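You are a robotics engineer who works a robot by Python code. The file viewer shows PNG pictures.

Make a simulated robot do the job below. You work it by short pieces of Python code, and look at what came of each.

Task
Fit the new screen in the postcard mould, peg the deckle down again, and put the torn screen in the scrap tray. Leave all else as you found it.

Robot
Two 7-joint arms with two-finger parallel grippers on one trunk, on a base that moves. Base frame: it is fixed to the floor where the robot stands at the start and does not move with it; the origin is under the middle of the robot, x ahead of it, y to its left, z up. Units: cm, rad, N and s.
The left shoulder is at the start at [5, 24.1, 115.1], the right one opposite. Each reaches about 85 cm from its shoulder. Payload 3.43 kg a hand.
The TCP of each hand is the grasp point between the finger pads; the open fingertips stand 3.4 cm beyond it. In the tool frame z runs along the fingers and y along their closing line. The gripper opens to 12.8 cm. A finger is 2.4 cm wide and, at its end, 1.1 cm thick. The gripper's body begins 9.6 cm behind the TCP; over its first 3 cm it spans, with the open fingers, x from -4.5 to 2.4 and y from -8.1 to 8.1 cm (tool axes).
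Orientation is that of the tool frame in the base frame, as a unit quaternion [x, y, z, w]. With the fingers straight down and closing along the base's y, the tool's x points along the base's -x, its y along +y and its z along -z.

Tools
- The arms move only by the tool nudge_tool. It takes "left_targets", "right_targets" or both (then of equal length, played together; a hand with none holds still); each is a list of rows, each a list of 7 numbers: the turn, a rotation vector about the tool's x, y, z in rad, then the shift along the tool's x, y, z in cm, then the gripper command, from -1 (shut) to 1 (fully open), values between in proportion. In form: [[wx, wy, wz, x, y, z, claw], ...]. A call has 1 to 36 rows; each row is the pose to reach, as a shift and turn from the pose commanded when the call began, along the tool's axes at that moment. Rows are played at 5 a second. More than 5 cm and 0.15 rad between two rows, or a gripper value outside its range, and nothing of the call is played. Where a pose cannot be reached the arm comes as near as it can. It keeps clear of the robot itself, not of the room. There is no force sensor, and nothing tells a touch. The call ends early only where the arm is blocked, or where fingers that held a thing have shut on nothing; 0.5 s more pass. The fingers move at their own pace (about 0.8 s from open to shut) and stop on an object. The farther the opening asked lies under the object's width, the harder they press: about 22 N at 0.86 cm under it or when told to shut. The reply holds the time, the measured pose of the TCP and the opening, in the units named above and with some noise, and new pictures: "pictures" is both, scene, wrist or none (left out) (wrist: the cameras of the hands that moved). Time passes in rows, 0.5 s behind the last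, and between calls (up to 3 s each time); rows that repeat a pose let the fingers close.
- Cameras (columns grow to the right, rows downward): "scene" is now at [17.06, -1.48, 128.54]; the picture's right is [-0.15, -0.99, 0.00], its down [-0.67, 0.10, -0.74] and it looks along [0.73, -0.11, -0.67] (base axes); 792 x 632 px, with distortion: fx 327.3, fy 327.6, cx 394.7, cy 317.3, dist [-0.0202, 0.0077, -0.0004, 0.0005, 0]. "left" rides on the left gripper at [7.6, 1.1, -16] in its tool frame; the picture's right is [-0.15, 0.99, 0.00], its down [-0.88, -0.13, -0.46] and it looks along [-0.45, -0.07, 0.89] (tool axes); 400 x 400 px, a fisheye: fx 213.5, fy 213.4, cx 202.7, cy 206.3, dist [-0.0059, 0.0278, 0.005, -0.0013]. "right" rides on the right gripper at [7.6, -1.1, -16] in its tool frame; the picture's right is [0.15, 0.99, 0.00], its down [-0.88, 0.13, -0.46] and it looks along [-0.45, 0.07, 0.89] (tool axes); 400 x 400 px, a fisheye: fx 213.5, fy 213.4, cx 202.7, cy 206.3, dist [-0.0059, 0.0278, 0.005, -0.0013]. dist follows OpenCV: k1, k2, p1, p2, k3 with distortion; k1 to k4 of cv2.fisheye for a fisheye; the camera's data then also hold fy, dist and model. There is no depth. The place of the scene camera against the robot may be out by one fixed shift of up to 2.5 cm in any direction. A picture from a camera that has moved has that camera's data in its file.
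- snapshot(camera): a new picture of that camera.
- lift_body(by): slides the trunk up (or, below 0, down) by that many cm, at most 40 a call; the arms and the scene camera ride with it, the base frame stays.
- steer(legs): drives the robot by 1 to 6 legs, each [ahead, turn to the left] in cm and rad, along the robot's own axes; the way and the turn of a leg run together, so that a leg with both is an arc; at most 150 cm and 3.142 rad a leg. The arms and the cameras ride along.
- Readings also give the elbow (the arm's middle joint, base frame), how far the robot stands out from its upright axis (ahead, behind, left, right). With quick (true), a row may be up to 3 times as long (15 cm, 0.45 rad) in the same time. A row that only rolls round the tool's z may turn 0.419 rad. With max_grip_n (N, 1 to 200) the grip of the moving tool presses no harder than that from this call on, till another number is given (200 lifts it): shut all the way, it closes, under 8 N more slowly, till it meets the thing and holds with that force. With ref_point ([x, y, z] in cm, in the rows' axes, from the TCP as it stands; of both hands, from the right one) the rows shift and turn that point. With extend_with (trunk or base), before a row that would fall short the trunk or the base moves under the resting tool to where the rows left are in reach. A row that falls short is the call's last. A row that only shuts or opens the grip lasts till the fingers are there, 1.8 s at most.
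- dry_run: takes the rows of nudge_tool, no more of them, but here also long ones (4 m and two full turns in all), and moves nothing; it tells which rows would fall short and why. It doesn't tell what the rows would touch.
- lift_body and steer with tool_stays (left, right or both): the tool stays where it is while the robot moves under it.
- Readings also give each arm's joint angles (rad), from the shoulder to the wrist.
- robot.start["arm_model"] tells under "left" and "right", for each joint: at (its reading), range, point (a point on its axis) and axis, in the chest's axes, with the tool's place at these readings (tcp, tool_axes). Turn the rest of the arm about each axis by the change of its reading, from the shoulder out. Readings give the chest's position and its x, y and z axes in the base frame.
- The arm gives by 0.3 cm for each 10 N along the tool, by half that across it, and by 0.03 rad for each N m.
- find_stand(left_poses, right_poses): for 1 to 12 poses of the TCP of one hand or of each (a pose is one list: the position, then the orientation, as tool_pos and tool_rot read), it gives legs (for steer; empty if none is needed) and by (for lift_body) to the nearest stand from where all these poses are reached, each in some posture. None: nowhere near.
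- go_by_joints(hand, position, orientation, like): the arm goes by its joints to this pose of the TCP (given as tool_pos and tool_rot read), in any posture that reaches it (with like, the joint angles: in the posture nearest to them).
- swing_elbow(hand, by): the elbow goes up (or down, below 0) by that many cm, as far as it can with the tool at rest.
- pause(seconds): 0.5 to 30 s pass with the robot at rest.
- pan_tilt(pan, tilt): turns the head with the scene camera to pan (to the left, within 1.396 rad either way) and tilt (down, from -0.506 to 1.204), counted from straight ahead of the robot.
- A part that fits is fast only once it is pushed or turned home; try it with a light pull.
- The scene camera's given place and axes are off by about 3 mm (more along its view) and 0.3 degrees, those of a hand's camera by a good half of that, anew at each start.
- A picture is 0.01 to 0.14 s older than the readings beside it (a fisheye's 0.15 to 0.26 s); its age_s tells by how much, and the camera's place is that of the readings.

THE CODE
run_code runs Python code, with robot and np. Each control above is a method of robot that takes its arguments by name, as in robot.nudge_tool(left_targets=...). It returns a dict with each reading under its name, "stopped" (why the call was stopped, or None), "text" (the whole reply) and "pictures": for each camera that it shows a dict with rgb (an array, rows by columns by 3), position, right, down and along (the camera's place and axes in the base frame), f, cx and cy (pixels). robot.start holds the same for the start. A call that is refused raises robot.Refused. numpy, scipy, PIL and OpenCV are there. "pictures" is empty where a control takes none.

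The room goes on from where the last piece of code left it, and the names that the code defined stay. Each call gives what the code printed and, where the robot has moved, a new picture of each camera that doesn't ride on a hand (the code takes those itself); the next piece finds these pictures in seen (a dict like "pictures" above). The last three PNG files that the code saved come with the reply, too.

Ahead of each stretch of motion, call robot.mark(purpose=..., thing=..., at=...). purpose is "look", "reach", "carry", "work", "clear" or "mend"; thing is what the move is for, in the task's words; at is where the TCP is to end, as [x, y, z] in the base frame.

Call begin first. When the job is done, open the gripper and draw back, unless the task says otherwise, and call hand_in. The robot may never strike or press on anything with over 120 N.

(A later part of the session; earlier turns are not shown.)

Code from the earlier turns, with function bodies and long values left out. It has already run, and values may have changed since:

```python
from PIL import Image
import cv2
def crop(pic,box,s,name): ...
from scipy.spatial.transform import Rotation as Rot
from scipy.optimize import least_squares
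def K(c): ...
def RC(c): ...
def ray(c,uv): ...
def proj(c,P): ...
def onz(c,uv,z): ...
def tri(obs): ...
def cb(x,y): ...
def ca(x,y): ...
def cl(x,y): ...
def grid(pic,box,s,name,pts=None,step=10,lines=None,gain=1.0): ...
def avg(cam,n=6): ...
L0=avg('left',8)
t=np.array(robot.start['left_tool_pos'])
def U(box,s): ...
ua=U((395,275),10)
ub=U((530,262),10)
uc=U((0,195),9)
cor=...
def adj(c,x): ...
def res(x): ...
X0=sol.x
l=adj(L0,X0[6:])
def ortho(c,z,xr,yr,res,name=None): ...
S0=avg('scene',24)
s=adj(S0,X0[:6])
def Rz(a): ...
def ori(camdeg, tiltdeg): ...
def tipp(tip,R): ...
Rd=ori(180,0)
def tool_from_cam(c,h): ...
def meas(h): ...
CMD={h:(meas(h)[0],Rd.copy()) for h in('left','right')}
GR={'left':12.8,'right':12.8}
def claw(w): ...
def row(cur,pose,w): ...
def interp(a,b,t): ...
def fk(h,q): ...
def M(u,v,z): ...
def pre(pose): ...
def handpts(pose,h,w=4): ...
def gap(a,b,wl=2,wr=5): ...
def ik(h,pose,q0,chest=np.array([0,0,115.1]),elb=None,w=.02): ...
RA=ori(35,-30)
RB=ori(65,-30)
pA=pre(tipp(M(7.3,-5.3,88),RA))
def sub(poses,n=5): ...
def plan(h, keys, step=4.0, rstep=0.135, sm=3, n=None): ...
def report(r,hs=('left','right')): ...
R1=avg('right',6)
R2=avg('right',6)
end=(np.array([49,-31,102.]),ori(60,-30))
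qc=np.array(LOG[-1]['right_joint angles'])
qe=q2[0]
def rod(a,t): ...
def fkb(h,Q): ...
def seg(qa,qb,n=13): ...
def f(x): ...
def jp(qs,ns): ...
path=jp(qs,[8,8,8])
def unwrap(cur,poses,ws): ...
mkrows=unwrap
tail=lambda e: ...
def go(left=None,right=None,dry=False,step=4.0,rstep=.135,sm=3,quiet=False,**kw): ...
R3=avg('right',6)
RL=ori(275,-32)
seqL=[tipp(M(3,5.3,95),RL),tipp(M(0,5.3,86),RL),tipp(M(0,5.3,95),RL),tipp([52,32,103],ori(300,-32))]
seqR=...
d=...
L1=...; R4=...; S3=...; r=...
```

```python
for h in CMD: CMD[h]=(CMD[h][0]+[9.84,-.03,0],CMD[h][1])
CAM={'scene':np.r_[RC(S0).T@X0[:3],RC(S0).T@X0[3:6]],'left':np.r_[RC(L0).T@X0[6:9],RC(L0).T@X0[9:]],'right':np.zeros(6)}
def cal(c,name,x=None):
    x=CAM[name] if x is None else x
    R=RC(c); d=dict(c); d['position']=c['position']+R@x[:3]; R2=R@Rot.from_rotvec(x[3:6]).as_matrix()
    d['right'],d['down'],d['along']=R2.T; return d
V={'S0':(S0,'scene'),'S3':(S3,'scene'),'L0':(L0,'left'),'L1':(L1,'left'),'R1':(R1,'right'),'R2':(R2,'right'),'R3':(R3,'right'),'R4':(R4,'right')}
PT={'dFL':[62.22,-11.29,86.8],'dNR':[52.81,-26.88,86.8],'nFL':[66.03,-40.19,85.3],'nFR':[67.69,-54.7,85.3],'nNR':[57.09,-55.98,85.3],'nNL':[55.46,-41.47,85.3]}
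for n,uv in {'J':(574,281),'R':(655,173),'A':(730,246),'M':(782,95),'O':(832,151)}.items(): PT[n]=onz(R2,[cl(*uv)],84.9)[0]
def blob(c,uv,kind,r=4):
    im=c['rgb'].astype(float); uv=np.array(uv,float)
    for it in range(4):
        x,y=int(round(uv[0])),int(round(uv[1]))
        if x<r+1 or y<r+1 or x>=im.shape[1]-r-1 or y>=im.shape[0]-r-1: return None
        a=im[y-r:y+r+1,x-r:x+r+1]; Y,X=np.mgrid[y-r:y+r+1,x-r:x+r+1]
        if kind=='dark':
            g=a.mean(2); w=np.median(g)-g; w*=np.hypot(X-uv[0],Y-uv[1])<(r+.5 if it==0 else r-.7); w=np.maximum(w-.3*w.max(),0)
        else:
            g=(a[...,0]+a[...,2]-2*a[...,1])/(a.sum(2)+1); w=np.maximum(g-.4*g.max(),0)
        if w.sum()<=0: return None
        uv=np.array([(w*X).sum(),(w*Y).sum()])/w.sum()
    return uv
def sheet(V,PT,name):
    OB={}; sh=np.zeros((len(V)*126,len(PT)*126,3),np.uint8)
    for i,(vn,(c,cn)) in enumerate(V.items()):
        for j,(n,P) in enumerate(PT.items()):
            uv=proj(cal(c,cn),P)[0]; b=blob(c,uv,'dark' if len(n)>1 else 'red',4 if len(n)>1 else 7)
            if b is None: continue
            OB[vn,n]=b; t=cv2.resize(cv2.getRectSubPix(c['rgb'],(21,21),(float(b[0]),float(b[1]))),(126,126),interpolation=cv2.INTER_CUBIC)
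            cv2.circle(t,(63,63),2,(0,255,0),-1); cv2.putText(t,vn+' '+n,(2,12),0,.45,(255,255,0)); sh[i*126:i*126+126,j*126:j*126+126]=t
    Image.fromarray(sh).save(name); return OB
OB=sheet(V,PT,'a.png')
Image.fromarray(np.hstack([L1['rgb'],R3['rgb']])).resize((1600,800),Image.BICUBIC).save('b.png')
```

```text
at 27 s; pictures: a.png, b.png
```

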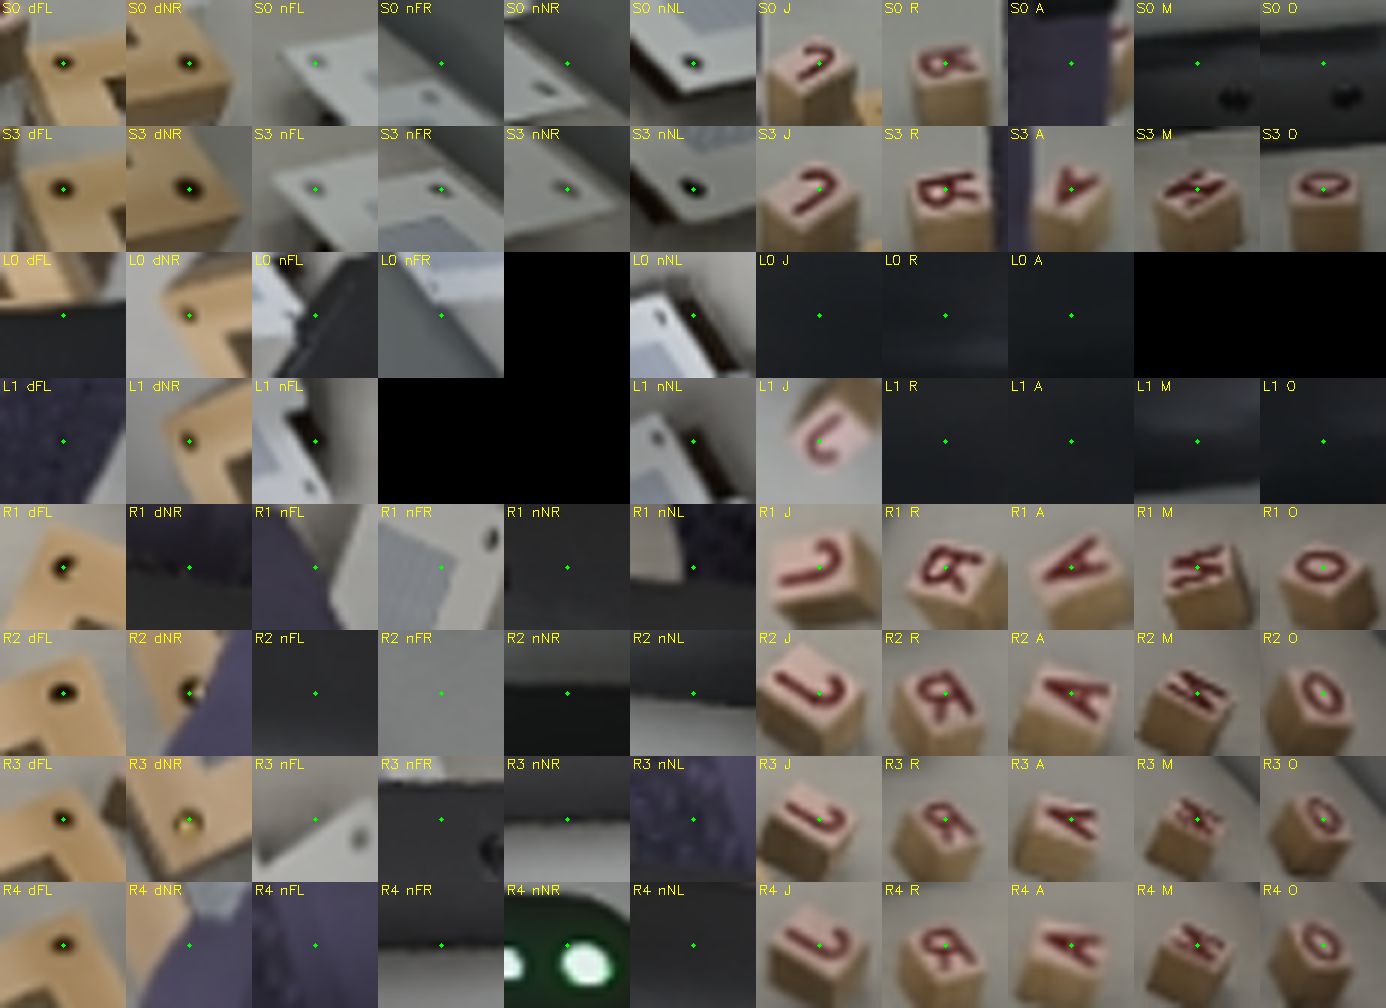

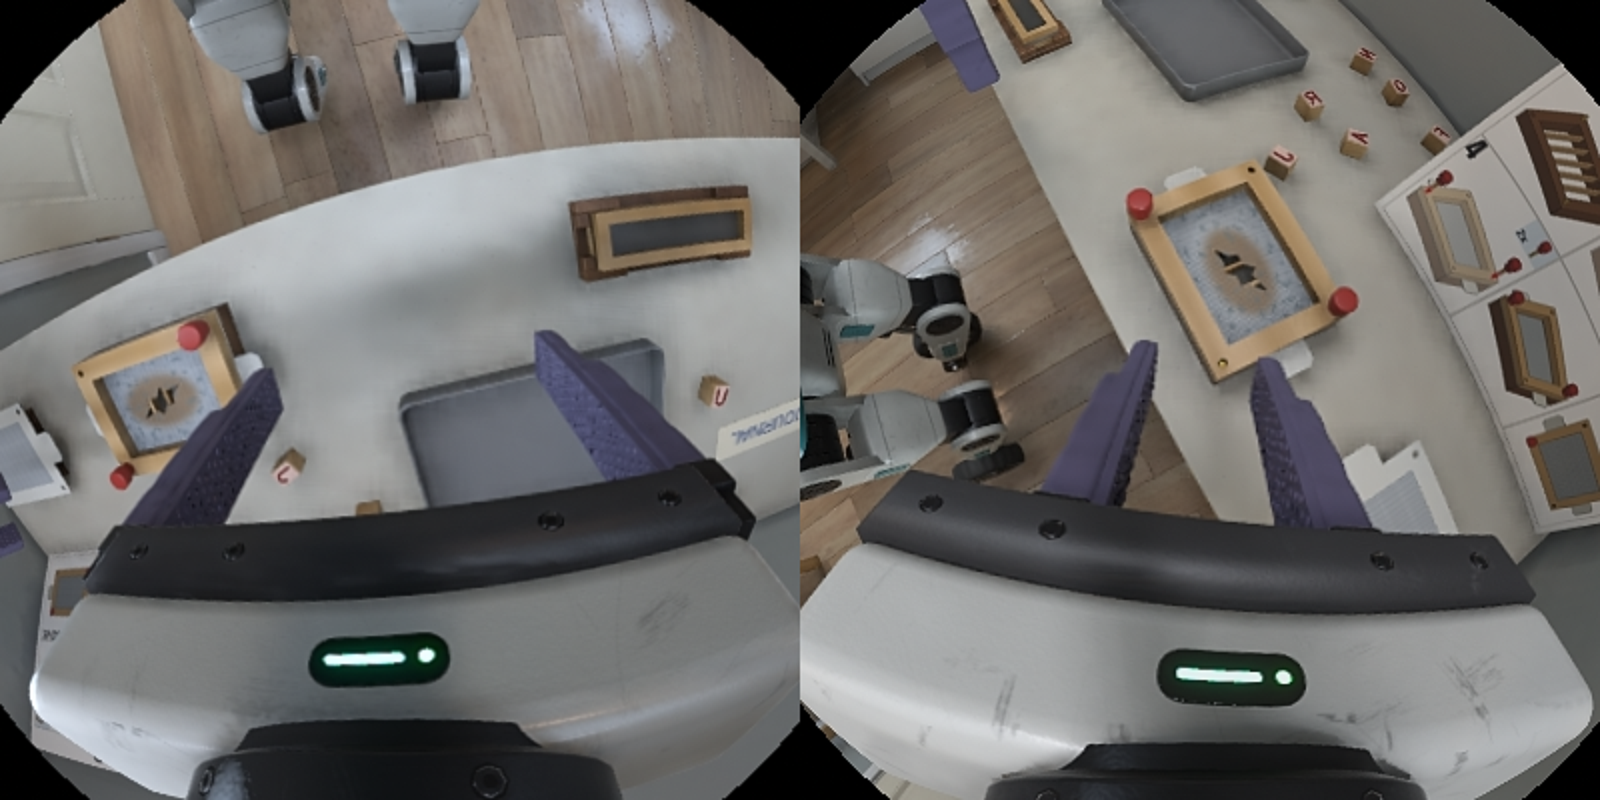

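```python
good={'S0':'dFL dNR nFL nNL J R','S3':'dFL dNR nFL nFR nNR nNL J R A M O','L0':'dNR','L1':'dNR J','R1':'dFL J R A M O','R2':'dFL J R A M O','R3':'dFL dNR J R A M O','R4':'dFL J R A M O'}
O={(v,n):OB[v,n] for v,ns in good.items() for n in ns.split()}
O['R3','dNR']=OB['R3','dNR']+[0,.7]
def tile(v,n,dx,dy): return OB[v,n]+np.array([dx,dy])/6
for v,n,uv in [('S0','nFR',ub(754,158)),('S0','nNR',ub(1143,467)),('L0','nNL',uc(233,404)),('L0','nFL',uc(436,696)),('L0','nFR',uc(180,724)),('L1','nNL',tile('L1','nNL',-36,-3)),('L1','nFL',tile('L1','nFL',-6,47))]: O[v,n]=uv
for v,n,uv in [('R1','nFL',cl(822,605)),('R1','nFR',cl(1016,694)),('R3','nFL',tile('R3','nFL',45,19))]: O[v,n]=blob(V[v][0],uv,'dark')
c2=U((0,0),2)
for v,a,b in [('S0',ua(413,655),ua(956,125)),('R1',cl(196,607),cl(549,508)),('R2',cl(286,381),cl(612,572)),('R4',cl(344,359),cl(656,505))]: O[v,'pA']=a; O[v,'pB']=b
PT['pA']=[51.5,-12.3,89.2]; PT['pB']=[63.4,-25.9,89.2]
for n in ['screw1','screw2','screw3','screw4']:
    O['S0',n],O['L0',n]=cor[n]; PT[n]=tri([(s,cor[n][0]),(l,cor[n][1])])[0]
FT=[('L0',t+np.array(d),np.array(a)) for d,a in [([-1.2,6.4,-3.4],(266.8,165)),([1.2,6.4,-3.4],(267.8,188.5)),([-1.2,-6.4,-3.4],(135.7,183.3)),([1.2,-6.4,-3.4],(141.5,204))]]
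tl=tool_from_cam(L0,'left'); FT=[(v,tl[0]+tl[1]@Rd.T@(P-t),a) for v,P,a in FT]
names=list(PT); cn=list(CAM); vn=list(V)
def ba(x):
    C={k:x[6*i:6*i+6] for i,k in enumerate(cn)}; P={n:x[18+3*i:21+3*i] for i,n in enumerate(names)}; k0=18+3*len(names)
    cs={v:cal(V[v][0],None,C[V[v][1]]+x[k0+6*i:k0+6*i+6]) for i,v in enumerate(vn)}
    o=[(proj(cs[v],P[n])[0]-uv)/(.3 if n[0] in'dn' else .45) for (v,n),uv in O.items()]
    o+=[(proj(cs[v],Q)[0]-uv)/1. for v,Q,uv in FT]
    o+=[C['scene'][:3]/1.5,C['scene'][3:]/.005]+[C[h][:3]/.18 for h in('left','right')]+[C[h][3:]/.003 for h in('left','right')]
    o+=[x[k0:]/np.tile([.06]*3+[.001]*3,len(vn))]
    o+=[np.array([P['dFL'][2]-P['dNR'][2],P['pA'][2]-P['pB'][2]]+[P['nFL'][2]-P[n][2] for n in('nFR','nNR','nNL')]+[P['J'][2]-P[n][2] for n in'RAMO'])/.03]
    return np.concatenate(o)
x0=np.concatenate([CAM[k] for k in cn]+[PT[n] for n in names]+[np.zeros(6*len(vn))])
so=least_squares(ba,x0,loss='soft_l1',x_scale='jac'); x=so.x; sd=np.sqrt(np.diag(np.linalg.inv(so.jac.T@so.jac)))
for i,k in enumerate(cn): CAM[k]=x[6*i:6*i+6]; print(k,CAM[k][:3],np.degrees(CAM[k][3:]))
for i,n in enumerate(names): PT[n]=x[18+3*i:21+3*i]; print(n,PT[n],sd[18+3*i:21+3*i])
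print(x[18+3*len(names):].reshape(-1,6)*[1,1,1,57,57,57]); print(np.sqrt(np.mean(so.fun**2)),[(k,so.fun[2*i:2*i+2]) for i,k in enumerate(O) if np.abs(so.fun[2*i:2*i+2]).max()>1.5])
print([np.linalg.norm(PT[a]-PT[b]) for a,b in[('dFL','dNR'),('pA','pB'),('nFL','nNR'),('nFL','nFR'),('nFL','nNL')]])
```

```text
scene [-0.97  1.33 -0.01] [-0.02  0.4   0.18]
left [ 0.06 -0.03  0.17] [-0.15  0.05 -0.39]
right [0.03 0.11 0.38] [ 0.04  0.2  -0.13]
dFL [ 62.92 -11.91  86.21] [0.11 0.09 0.19]
dNR [ 53.24 -27.83  86.21] [0.1  0.11 0.19]
nFL [ 67.16 -41.91  84.41] [0.15 0.15 0.23]
nFR [ 68.93 -57.09  84.41] [0.18 0.22 0.23]
nNR [ 57.89 -58.31  84.41] [0.17 0.23 0.23]
nNL [ 56.15 -43.16  84.41] [0.14 0.17 0.23]
J [ 67.7  -10.46  84.58] [0.13 0.09 0.21]
R [75.01 -3.06 84.58] [0.15 0.12 0.22]
A [77.44 -9.63 84.58] [0.16 0.12 0.22]
M [86.88  3.15 84.58] [0.2  0.16 0.22]
O [88.29 -2.8  84.57] [0.21 0.16 0.22]
pA [ 52.   -12.96  88.49] [0.12 0.11 0.2 ]
pB [ 64.25 -26.92  88.5 ] [0.12 0.1  0.2 ]
screw1 [ 41.43   8.94 111.73] [0.16 0.13 0.2 ]
screw2 [ 41.48   6.57 111.7 ] [0.19 0.1  0.22]
screw3 [ 41.55   0.72 111.68] [0.13 0.09 0.18]
screw4 [ 41.58  -1.71 111.66] [0.13 0.1  0.17]
[[-0.    0.01 -0.03 -0.    0.02  0.02]
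 [-0.   -0.01  0.03 -0.   -0.01 -0.01]
 [-0.    0.02  0.02 -0.03  0.   -0.04]
 [ 0.01 -0.03 -0.01  0.01  0.    0.02]
 [ 0.01  0.02  0.07 -0.05  0.01  0.01]
 [ 0.07  0.05  0.05 -0.05  0.02  0.02]
 [-0.03 -0.11 -0.03  0.2  -0.01 -0.02]
 [-0.02  0.   -0.05  0.03 -0.   -0.03]]
0.5915935972185544 []
[np.float64(18.63869245374631), np.float64(18.56873204956238), np.float64(18.84296116882154), np.float64(15.285426621667593), np.float64(11.087991254021542)]
at 27 s; pictures: none, as the robot has not moved
```

```python
Mc=np.array([58.1,-19.9,0]); psi=np.radians(4.98)
hl=tipp(M(0,5.5,90),RL); hr=tipp(M(6.5,-6.5,92),RA)
print([round(gap(interp(CMD['left'],hl,a),interp(CMD['right'],hr,a),12.8-8.3*a,4.5),1) for a in np.linspace(0,1,9)])
midr=tipp(M(-3,-7.5,96),ori(42,-30))
print([round(gap(interp(CMD['left'],hl,a),interp(CMD['right'],midr,2*a) if a<.5 else interp(midr,hr,2*a-1),12.8-8.3*a,4.5),1) for a in np.linspace(0,1,9)])
robot.mark(purpose='reach',thing='deckle (left hand) and near peg (right hand)',at=hl[0].tolist())
r=go(left=[(hl,4.5)],right=[(midr,4.5),(hr,4.5)])
L2=avg('left',6); R5=avg('right',6); S4=avg('scene',6)
def rect(a,b,z,F=None,n=8):
    F=F or M; c=[(a,b),(-a,b),(-a,-b),(a,-b),(a,b)]
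    return np.array([F(*(np.array(p)+(np.array(q)-p)*t),z) for p,q in zip(c[:-1],c[1:]) for t in np.linspace(0,1,n)])
def circ(P,r,n=20): return np.array([np.array(P)+[r*np.cos(a),r*np.sin(a),0] for a in np.linspace(0,2*np.pi,n)])
for c,k,nm in((L2,'left','a.png'),(R5,'right','b.png')):
    cc=cal(c,k); grid(c,(40,20,360,300),4,nm,step=20,lines=[proj(cc,q) for q in[rect(8.5,6.5,86.2),rect(6.5,4.5,86.2),circ(M(7.5,-5.5,88.5),1),circ(M(-7.5,5.5,88.5),1)]])
```

```text
[np.float64(22.2), np.float64(17.7), np.float64(13.7), np.float64(11.0), np.float64(9.2), np.float64(6.5), np.float64(4.5), np.float64(3.1), np.float64(5.2)]
[np.float64(22.2), np.float64(18.1), np.float64(15.0), np.float64(13.8), np.float64(12.0), np.float64(9.2), np.float64(6.7), np.float64(4.3), np.float64(5.2)]
stopped: None t 30.8 chest [9.81, -0.0, 115.11]
left read [63.52, -17.76, 92.82] cam [ 63.5  -17.85  92.88] err [ 0.07 -0.23 -0.  ] rot err deg [0.15 0.07 0.1 ] w 4.44 q [1.55, -0.084, -1.614, 0.956, -1.297, 1.03, -0.52] elb [45.49, 19.52, 114.2]
right read [49.68, -14.73, 95.05] cam [ 49.76 -14.71  94.98] err [0.09 0.26 0.04] rot err deg [-0.37 -0.11  0.38] w 4.6 q [0.782, 0.831, -0.681, 2.421, -2.077, 1.677, 0.586] elb [31.22, -46.19, 100.63]
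at 31 s; pictures: scene, a.png, b.png
```

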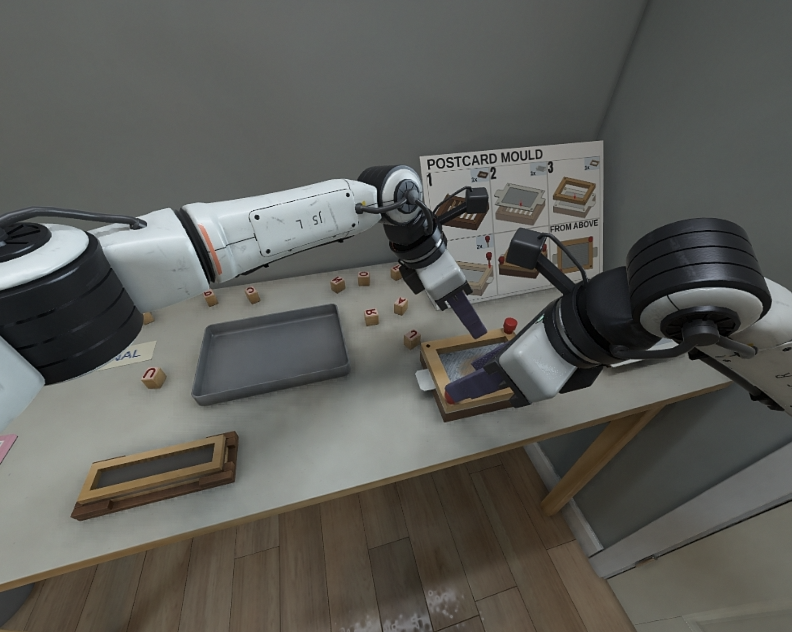

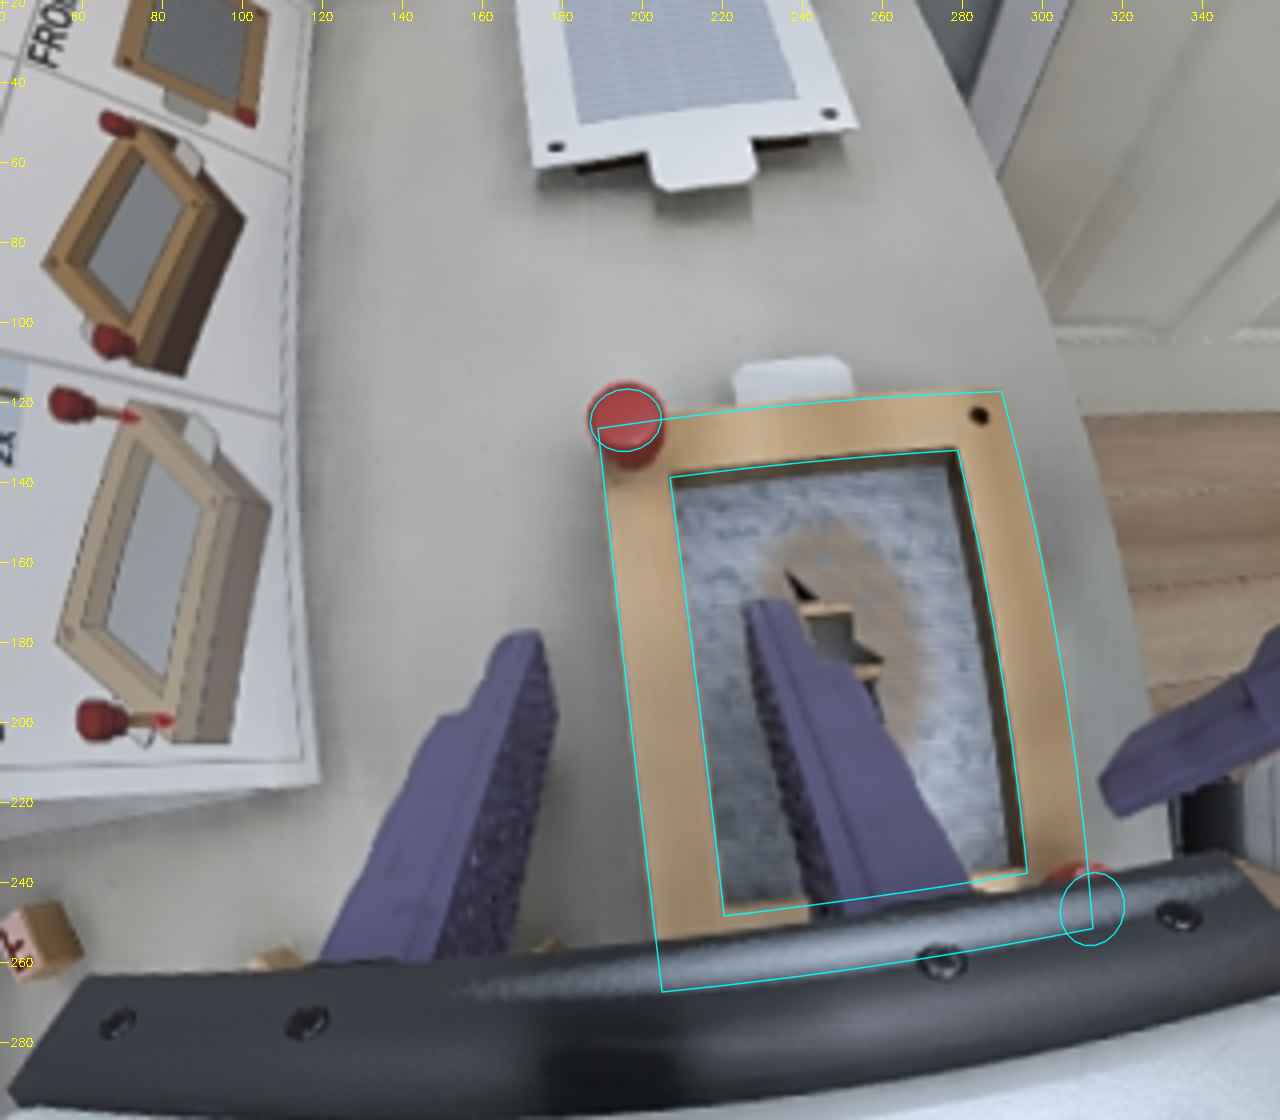

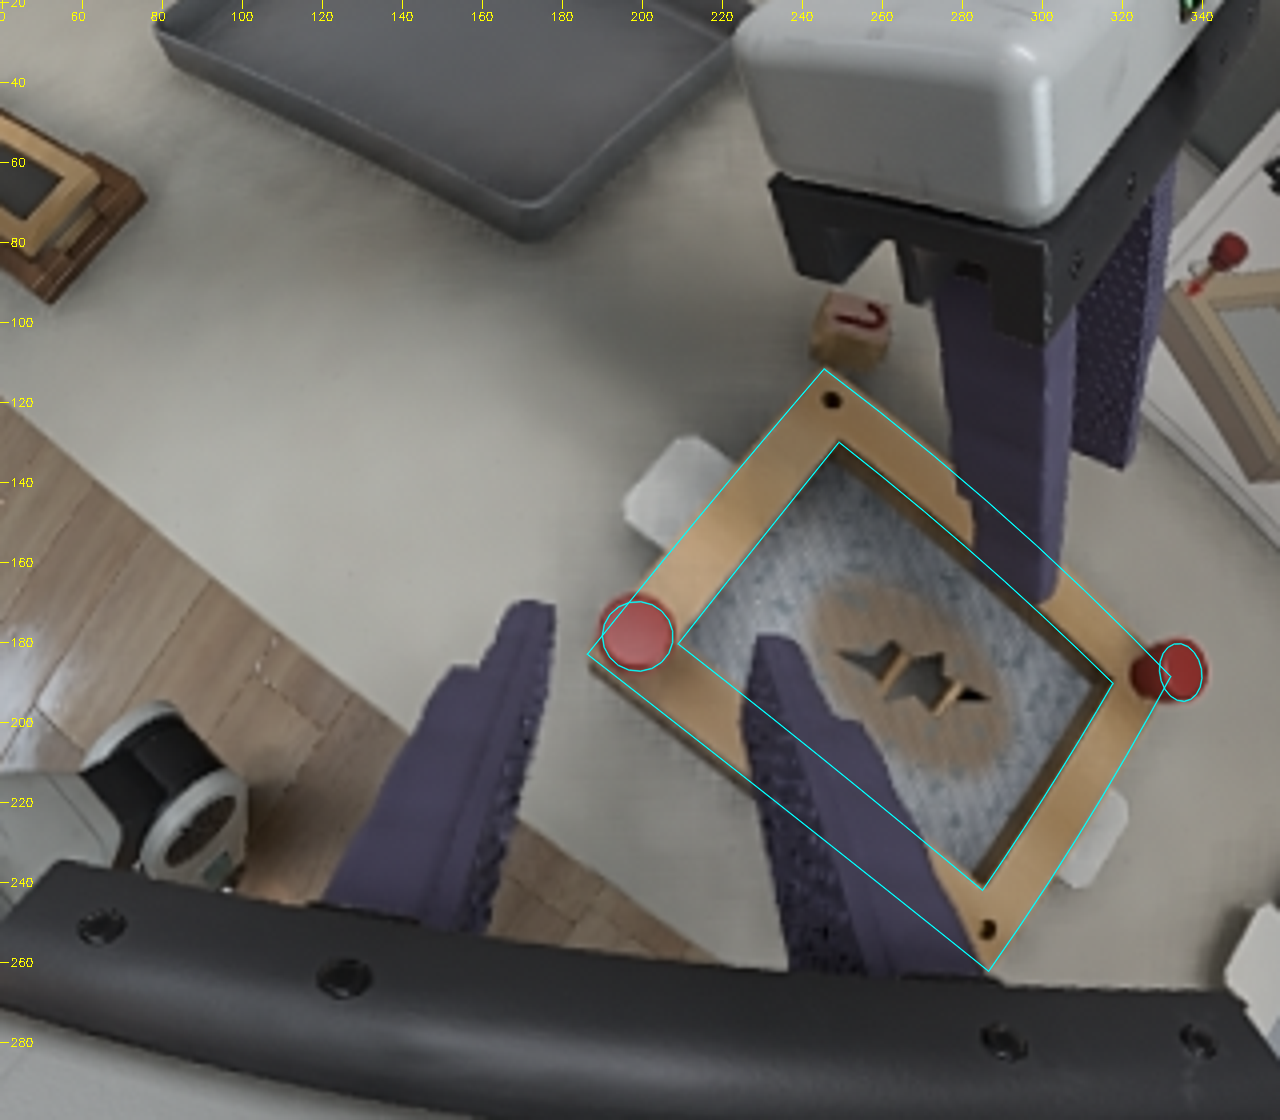

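```python
def tipc(c,h,w):
    p,R=tool_from_cam(c,h); return [p+R@np.array([x,y*w/2,3.4]) for y in(-1,1) for x in(1.2,-1.2)]
R0=robot.start['pictures']['right']
grid(R5,(155,155,250,215),12,'a.png',pts=proj(cal(R5,'right'),tipc(R5,'right',4.6)),gain=1.5,step=5)
grid(L2,(155,155,250,215),12,'b.png',pts=proj(cal(L2,'left'),tipc(L2,'left',4.44)),gain=1.2,step=5)
grid(R0,(120,155,285,215),9,'c.png',pts=proj(cal(R0,'right'),tipc(R0,'right',12.79)),gain=1.7,step=5)
print(proj(cal(R5,'right'),tipc(R5,'right',4.6)),proj(cal(L2,'left'),tipc(L2,'left',4.44)),proj(cal(R0,'right'),tipc(R0,'right',12.79)))
```

```text
[[179.47 169.13]
 [176.84 192.38]
 [227.82 176.02]
 [223.11 198.68]] [[177.06 176.63]
 [181.53 199.06]
 [223.35 170.47]
 [225.81 193.46]] [[137.25 164.08]
 [136.48 187.17]
 [267.99 182.66]
 [261.83 204.2 ]]
at 31 s; pictures: a.png, b.png, c.png
```

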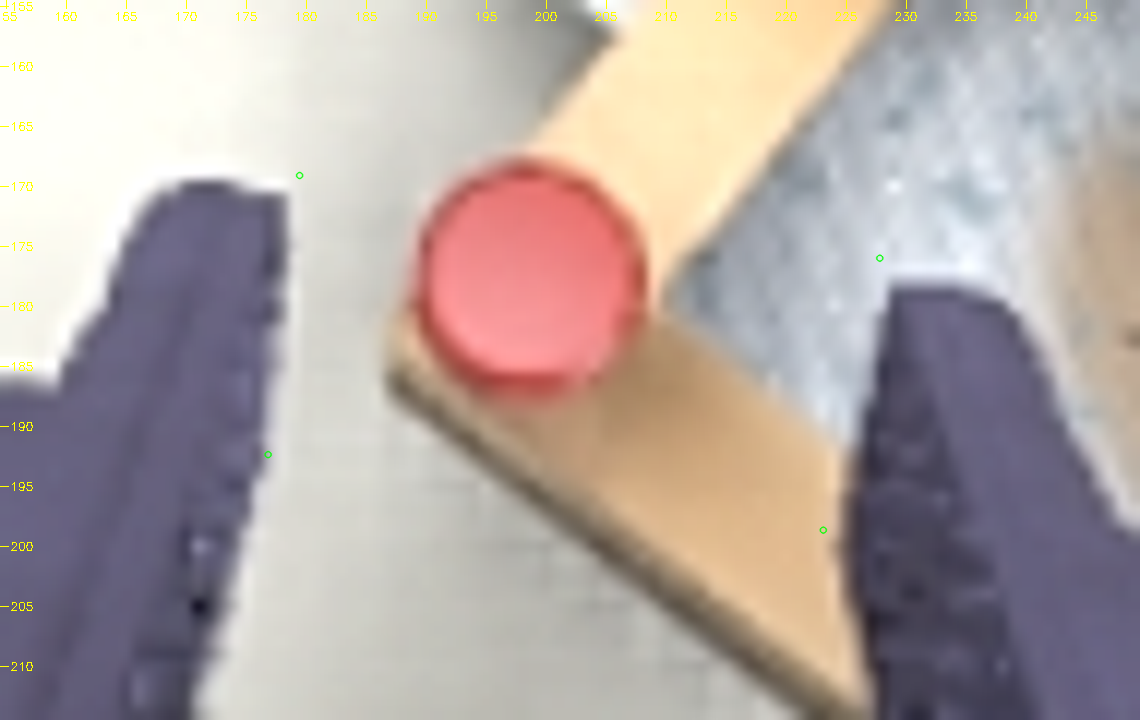

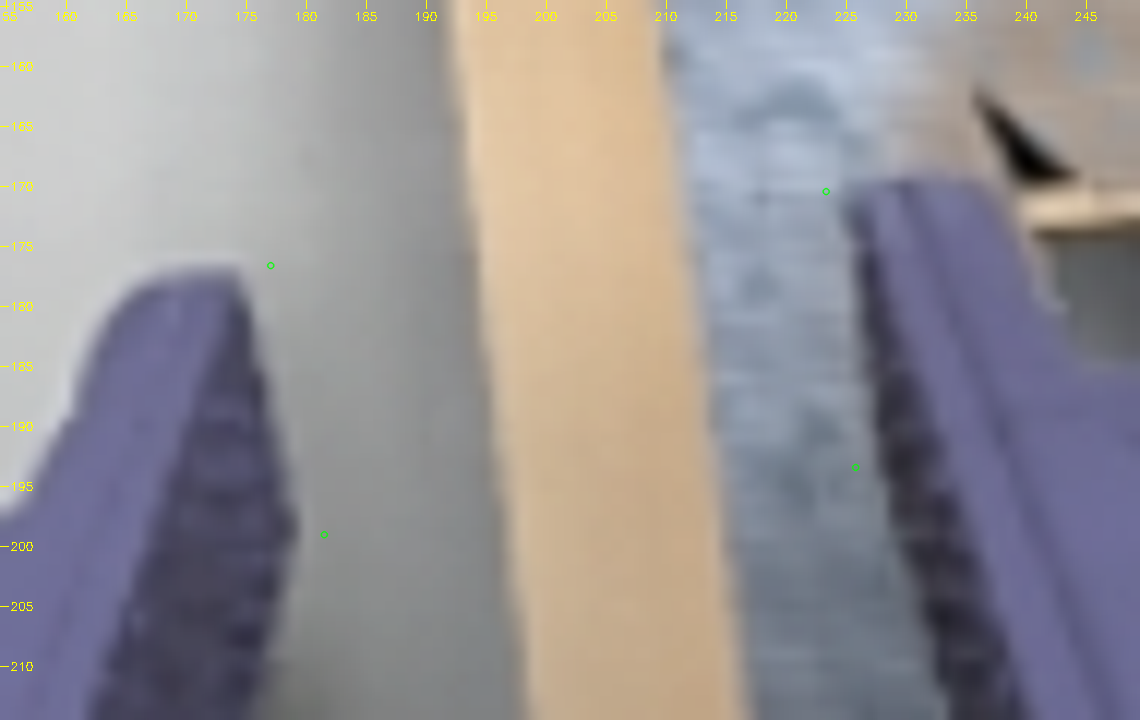

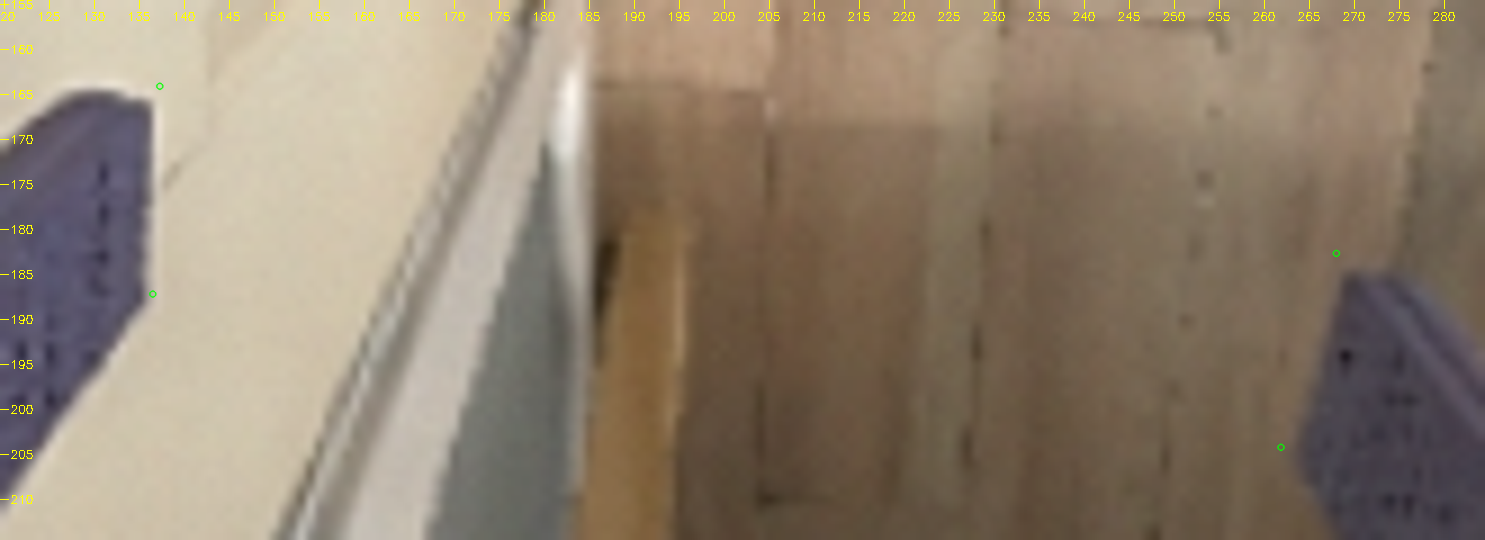

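```python
from scipy.ndimage import map_coordinates, gaussian_filter
def edgesamples(segs,d=.35,m=.35):
    P=[];T=[];I=[]
    for i,(a,b) in enumerate(segs):
        a=np.array(a,float);b=np.array(b,float);L=np.linalg.norm(b-a);t=(b-a)/L
        for s_ in np.arange(m,L-m+1e-6,d): P.append(a+t*s_);T.append(t);I.append(i)
    return np.array(P),np.array(T),np.array(I)
def rsegs(a,b,z):  # model coords (v,u,z); order: far, right, near, left
    c=[(b,a,z),(b,-a,z),(-b,-a,z),(-b,a,z),(b,a,z)]; return list(zip(c[:-1],c[1:]))
def fmask(c):
    im=c['rgb'].astype(float); R,G,B=im[...,0],im[...,1],im[...,2]
    m=(B>G*1.13+1)&(R>=G*1.0)
    if c['model']=='fisheye':
        dark=(im.max(2)<75); dark[:225]=False; dark=cv2.morphologyEx(dark.astype(np.uint8),cv2.MORPH_OPEN,np.ones((7,7)))>0; m|=dark; m[265:]=True
    m=cv2.morphologyEx(m.astype(np.uint8),cv2.MORPH_OPEN,np.ones((3,3)))
    return cv2.dilate(m,np.ones((7,7)))>0
def findedges(c,P,T,rad=3,thr=6,mask=None):
    uv=proj(c,P); d=proj(c,P+.05*T)-uv; d/=np.linalg.norm(d,axis=1)[:,None]; n=np.c_[-d[:,1],d[:,0]]
    ss=np.arange(-rad-1,rad+1.01,.125); im=c['rgb'].astype(float)
    prof=0
    for o in(-1,0,1):
        Q=uv[:,None]+n[:,None]*ss[None,:,None]+o*d[:,None]
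        prof=prof+np.stack([map_coordinates(im[...,k],[Q[...,1],Q[...,0]],order=1,mode='nearest') for k in range(3)],-1)/3
    prof=gaussian_filter(prof,(0,4,0)); g=np.linalg.norm(np.gradient(prof,axis=1),axis=2)*8; g=g[:,8:-8]; s2=ss[8:-8]
    k=g.argmax(1); ok=(k>0)&(k<len(s2)-1)&(g.max(1)>thr); e=uv+n*s2[k][:,None]
    H,W=im.shape[:2]; ok&=(e[:,0]>3)&(e[:,0]<W-4)&(e[:,1]>3)&(e[:,1]<H-4)
    mask=fmask(c) if mask is None else mask
    ok&=~mask[np.clip(e[:,1].round().astype(int),0,H-1),np.clip(e[:,0].round().astype(int),0,W-1)]
    return e,n,ok
def xf(x,P): return np.array(P,float)@(Rz(x[3])@Rot.from_rotvec([x[4],x[5],0]).as_matrix()).T+x[:3]
def fitpose(cams,segs,x0,sig=(5,5,5,1,1,1),rads=(3,2,1.5),thr=6,show=None,box=(40,20,360,300),sc_=4):
    P,T,I=edgesamples(segs); x=np.array(x0,float); x0=x.copy(); ms=[fmask(c) for c in cams]
    for rad in rads:
        E=[findedges(c,xf(x,P),xf(x,T)-x[:3],rad,thr,m) for c,m in zip(cams,ms)]
        def f(y): return np.concatenate([((proj(c,xf(y,P))-e)*n).sum(1)[ok] for c,(e,n,ok) in zip(cams,E)])
        def g(y):
            r=f(y); return np.r_[np.sign(r)*.3*np.sqrt(np.log1p((r/.3)**2)),(y-x0)/np.array(sig)]
        x=least_squares(g,x).x
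    r=f(x); info=(len(r),round(float(np.median(np.abs(r))),2))
    if show:
        c=cams[0]; grid(c,box,sc_,show,step=20,pts=E[0][0][E[0][2]],lines=[proj(c,xf(x,np.linspace(a,b,8))) for a,b in segs])
    return x,info
def px(x): return np.r_[x[:3],np.degrees(x[3:])]
DK=rsegs(8.5,6.5,0)+rsegs(6.5,4.5,0)
V.update({'L2':(L2,'left'),'R5':(R5,'right')})
xd=np.array([58.1,-19.9,86.2,psi,0,0])
for v,(c,k) in V.items():
    x,i=fitpose([cal(c,k)],DK,xd,sig=(5,5,5,1,.001,.001)); x2,i2=fitpose([cal(c,k)],DK,xd,sig=(5,5,.001,1,.0001,.0001)); print(v,px(x),i,px(x2)[:4],i2)
# side profile of near face
for c in (cal(S0,'scene'),cal(S3,'scene')):
    zs=np.arange(87,81,-.1); us=np.linspace(-6,5,30)
    pr=[np.mean([map_coordinates(c['rgb'][...,k].astype(float),proj(c,[M(u,-6.5,z) for u in us])[:,::-1].T,order=1) for k in range(3)],1) for z in zs]
    print([(round(float(z),1),int(p[0]),int(p[2])) for z,p in zip(zs,pr)])
```

```text
S0 [ 57.95 -19.79  86.36   5.01  -0.     0.  ] (269, 0.12) [ 58.1  -19.87  86.2    5.14] (272, 0.13)
S3 [ 57.93 -19.8   86.37   4.94  -0.     0.  ] (267, 0.12) [ 58.05 -19.88  86.2    4.99] (268, 0.13)
L0 [ 57.97 -19.75  86.27   4.96   0.    -0.  ] (89, 0.11) [ 57.99 -19.8   86.2    5.17] (90, 0.11)
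L1 [ 58.14 -19.88  86.21   4.85  -0.     0.  ] (189, 0.13) [ 58.15 -19.88  86.2    4.86] (189, 0.13)
R1 [ 58.17 -19.91  86.37   5.14  -0.     0.  ] (204, 0.12) [ 58.16 -19.83  86.2    5.25] (203, 0.25)
R2 [ 58.04 -19.86  86.46   4.93  -0.     0.  ] (236, 0.12) [ 58.   -19.74  86.2    4.66] (240, 0.25)
R3 [ 58.05 -20.12  86.11   4.89  -0.01  -0.01] (270, 0.15) [ 58.01 -20.15  86.2    4.98] (271, 0.23)
R4 [ 58.12 -19.94  86.23   4.83  -0.01  -0.  ] (239, 0.12) [ 58.12 -19.92  86.2    4.83] (238, 0.12)
L2 [ 58.12 -20.03  86.22   4.96  -0.    -0.  ] (241, 0.13) [ 58.11 -20.04  86.2    4.95] (241, 0.13)
R5 [ 58.13 -19.83  86.41   4.94  -0.    -0.  ] (199, 0.11) [ 58.24 -19.84  86.2    4.99] (196, 0.27)
[(87.0, 150, 88), (86.9, 151, 88), (86.8, 152, 89), (86.7, 153, 91), (86.6, 154, 94), (86.5, 155, 97), (86.4, 152, 96), (86.3, 144, 89), (86.2, 129, 77), (86.1, 112, 63), (86.0, 100, 54), (85.9, 95, 51), (85.8, 95, 52), (85.7, 95, 54), (85.6, 96, 56), (85.5, 97, 57), (85.4, 97, 58), (85.3, 97, 59), (85.2, 96, 59), (85.1, 96, 60), (85.0, 95, 61), (84.9, 95, 63), (84.8, 97, 68), (84.7, 100, 73), (84.6, 101, 77), (84.5, 96, 74), (84.4, 84, 64), (84.3, 68, 49), (84.2, 55, 36), (84.1, 49, 30), (84.0, 47, 28), (83.9, 47, 27), (83.8, 47, 27), (83.7, 47, 27), (83.6, 47, 27), (83.5, 46, 27), (83.4, 46, 27), (83.3, 46, 27), (83.2, 45, 26), (83.1, 45, 26), (83.0, 44, 26), (82.9, 44, 25), (82.8, 43, 25), (82.7, 43, 25), (82.6, 42, 24), (82.5, 41, 24), (82.4, 40, 23), (82.3, 39, 23), (82.2, 38, 23), (82.1, 39, 25), (82.0, 46, 33), (81.9, 60, 49), (81.8, 79, 71), (81.7, 98, 91), (81.6, 110, 105), (81.5, 115, 111), (81.4, 116, 113), (81.3, 115, 113), (81.2, 115, 113), (81.1, 114, 113)]
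[(87.0, 147, 87), (86.9, 147, 87), (86.8, 147, 88), (86.7, 148, 90), (86.6, 150, 92), (86.5, 151, 94), (86.4, 151, 96), (86.3, 147, 94), (86.2, 138, 87), (86.1, 124, 75), (86.0, 109, 63), (85.9, 98, 54), (85.8, 92, 50), (85.7, 91, 51), (85.6, 92, 53), (85.5, 92, 55), (85.4, 93, 56), (85.3, 93, 57), (85.2, 93, 58), (85.1, 93, 58), (85.0, 92, 59), (84.9, 92, 60), (84.8, 92, 63), (84.7, 94, 66), (84.6, 96, 71), (84.5, 97, 74), (84.4, 93, 72), (84.3, 83, 63), (84.2, 69, 51), (84.1, 57, 40), (84.0, 50, 33), (83.9, 47, 30), (83.8, 47, 30), (83.7, 47, 30), (83.6, 47, 30), (83.5, 47, 30), (83.4, 47, 30), (83.3, 47, 30), (83.2, 47, 30), (83.1, 46, 30), (83.0, 46, 30), (82.9, 45, 29), (82.8, 45, 29), (82.7, 44, 29), (82.6, 44, 28), (82.5, 43, 28), (82.4, 42, 28), (82.3, 41, 27), (82.2, 40, 27), (82.1, 39, 27), (82.0, 41, 30), (81.9, 49, 38), (81.8, 60, 51), (81.7, 76, 68), (81.6, 91, 85), (81.5, 103, 99), (81.4, 110, 106), (81.3, 111, 108), (81.2, 111, 109), (81.1, 110, 109)]
at 31 s; pictures: none, as the robot has not moved
```

```python
def comp(h,pose):
    # command that should put the measured tool at pose
    m=meas(h); return (pose[0]-(m[0]-CMD[h][0]), (m[1]@CMD[h][1].T).T@pose[1])
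xl=np.array([58.12,-20.03,86.25,np.radians(4.96),0,0])
gl=tipp(xf(xl,[5.5,-.6,-.70]),ori(274.96,-32))
pa=onz(cal(R5,'right'),[(198.9,177.6)],88.4)[0]; print(pa)
def peggrip(p,R,z=87.95): return tipp(np.r_[p[:2],z]+.75*R[:,2],R)
ga=peggrip(pa,RA); print(gap(gl,ga))
robot.mark(purpose='reach',thing='deckle (left hand) and near peg (right hand)',at=gl[0].tolist())
r=go(left=[(comp('left',gl),3.4)],right=[(comp('right',ga),3.6)],step=1.6)
L3=avg('left',6); R6=avg('right',6)
x,i=fitpose([cal(L3,'left')],DK,xl,sig=(5,5,5,1,.001,.001),show='a.png'); print(px(x),i); xl=x
m=meas('left'); print('left tip in deckle frame',Rz(-x[3])@(m[0]+3.4*m[1][:,2]-x[:3]),'closing axis',np.degrees(Rz(-x[3])@m[1][:,1]))
x,i=fitpose([cal(R6,'right')],DK,xd,sig=(5,5,5,1,.001,.001),show='b.png'); print(px(x),i); xr=x
m=meas('right'); print('peg head in right tool',m[1].T@(xf(x,[-5.5,7.5,1.65])-m[0]))
```

```text
[ 52.06 -12.82  88.4 ]
5.249069075005349
stopped: None t 32.9 chest [9.8, -0.0, 115.11]
left read [63.55, -18.08, 88.56] cam [ 63.42 -18.18  88.58] err [ 0.   -0.04  0.15] rot err deg [-0.16  0.27  0.17] w 3.44 q [1.468, -0.105, -1.641, 0.913, -1.321, 0.969, -0.564] elb [45.65, 19.08, 111.88]
right read [50.98, -13.67, 90.25] cam [ 50.81 -13.79  90.24] err [-0.07  0.05  0.03] rot err deg [-0.16 -0.17  0.24] w 3.51 q [0.681, 0.813, -0.768, 2.36, -2.239, 1.562, 0.55] elb [29.76, -45.78, 98.32]
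[ 57.99 -19.91  86.32   5.06   0.     0.  ] (199, 0.12)
left tip in deckle frame [ 5.56 -0.57 -0.61] closing axis [-57.3    0.03   0.22]
[ 57.93 -19.95  86.46   4.94  -0.     0.  ] (185, 0.12)
peg head in right tool [ 0.05 -0.12  2.49]
at 33 s; pictures: scene, a.png, b.png
```

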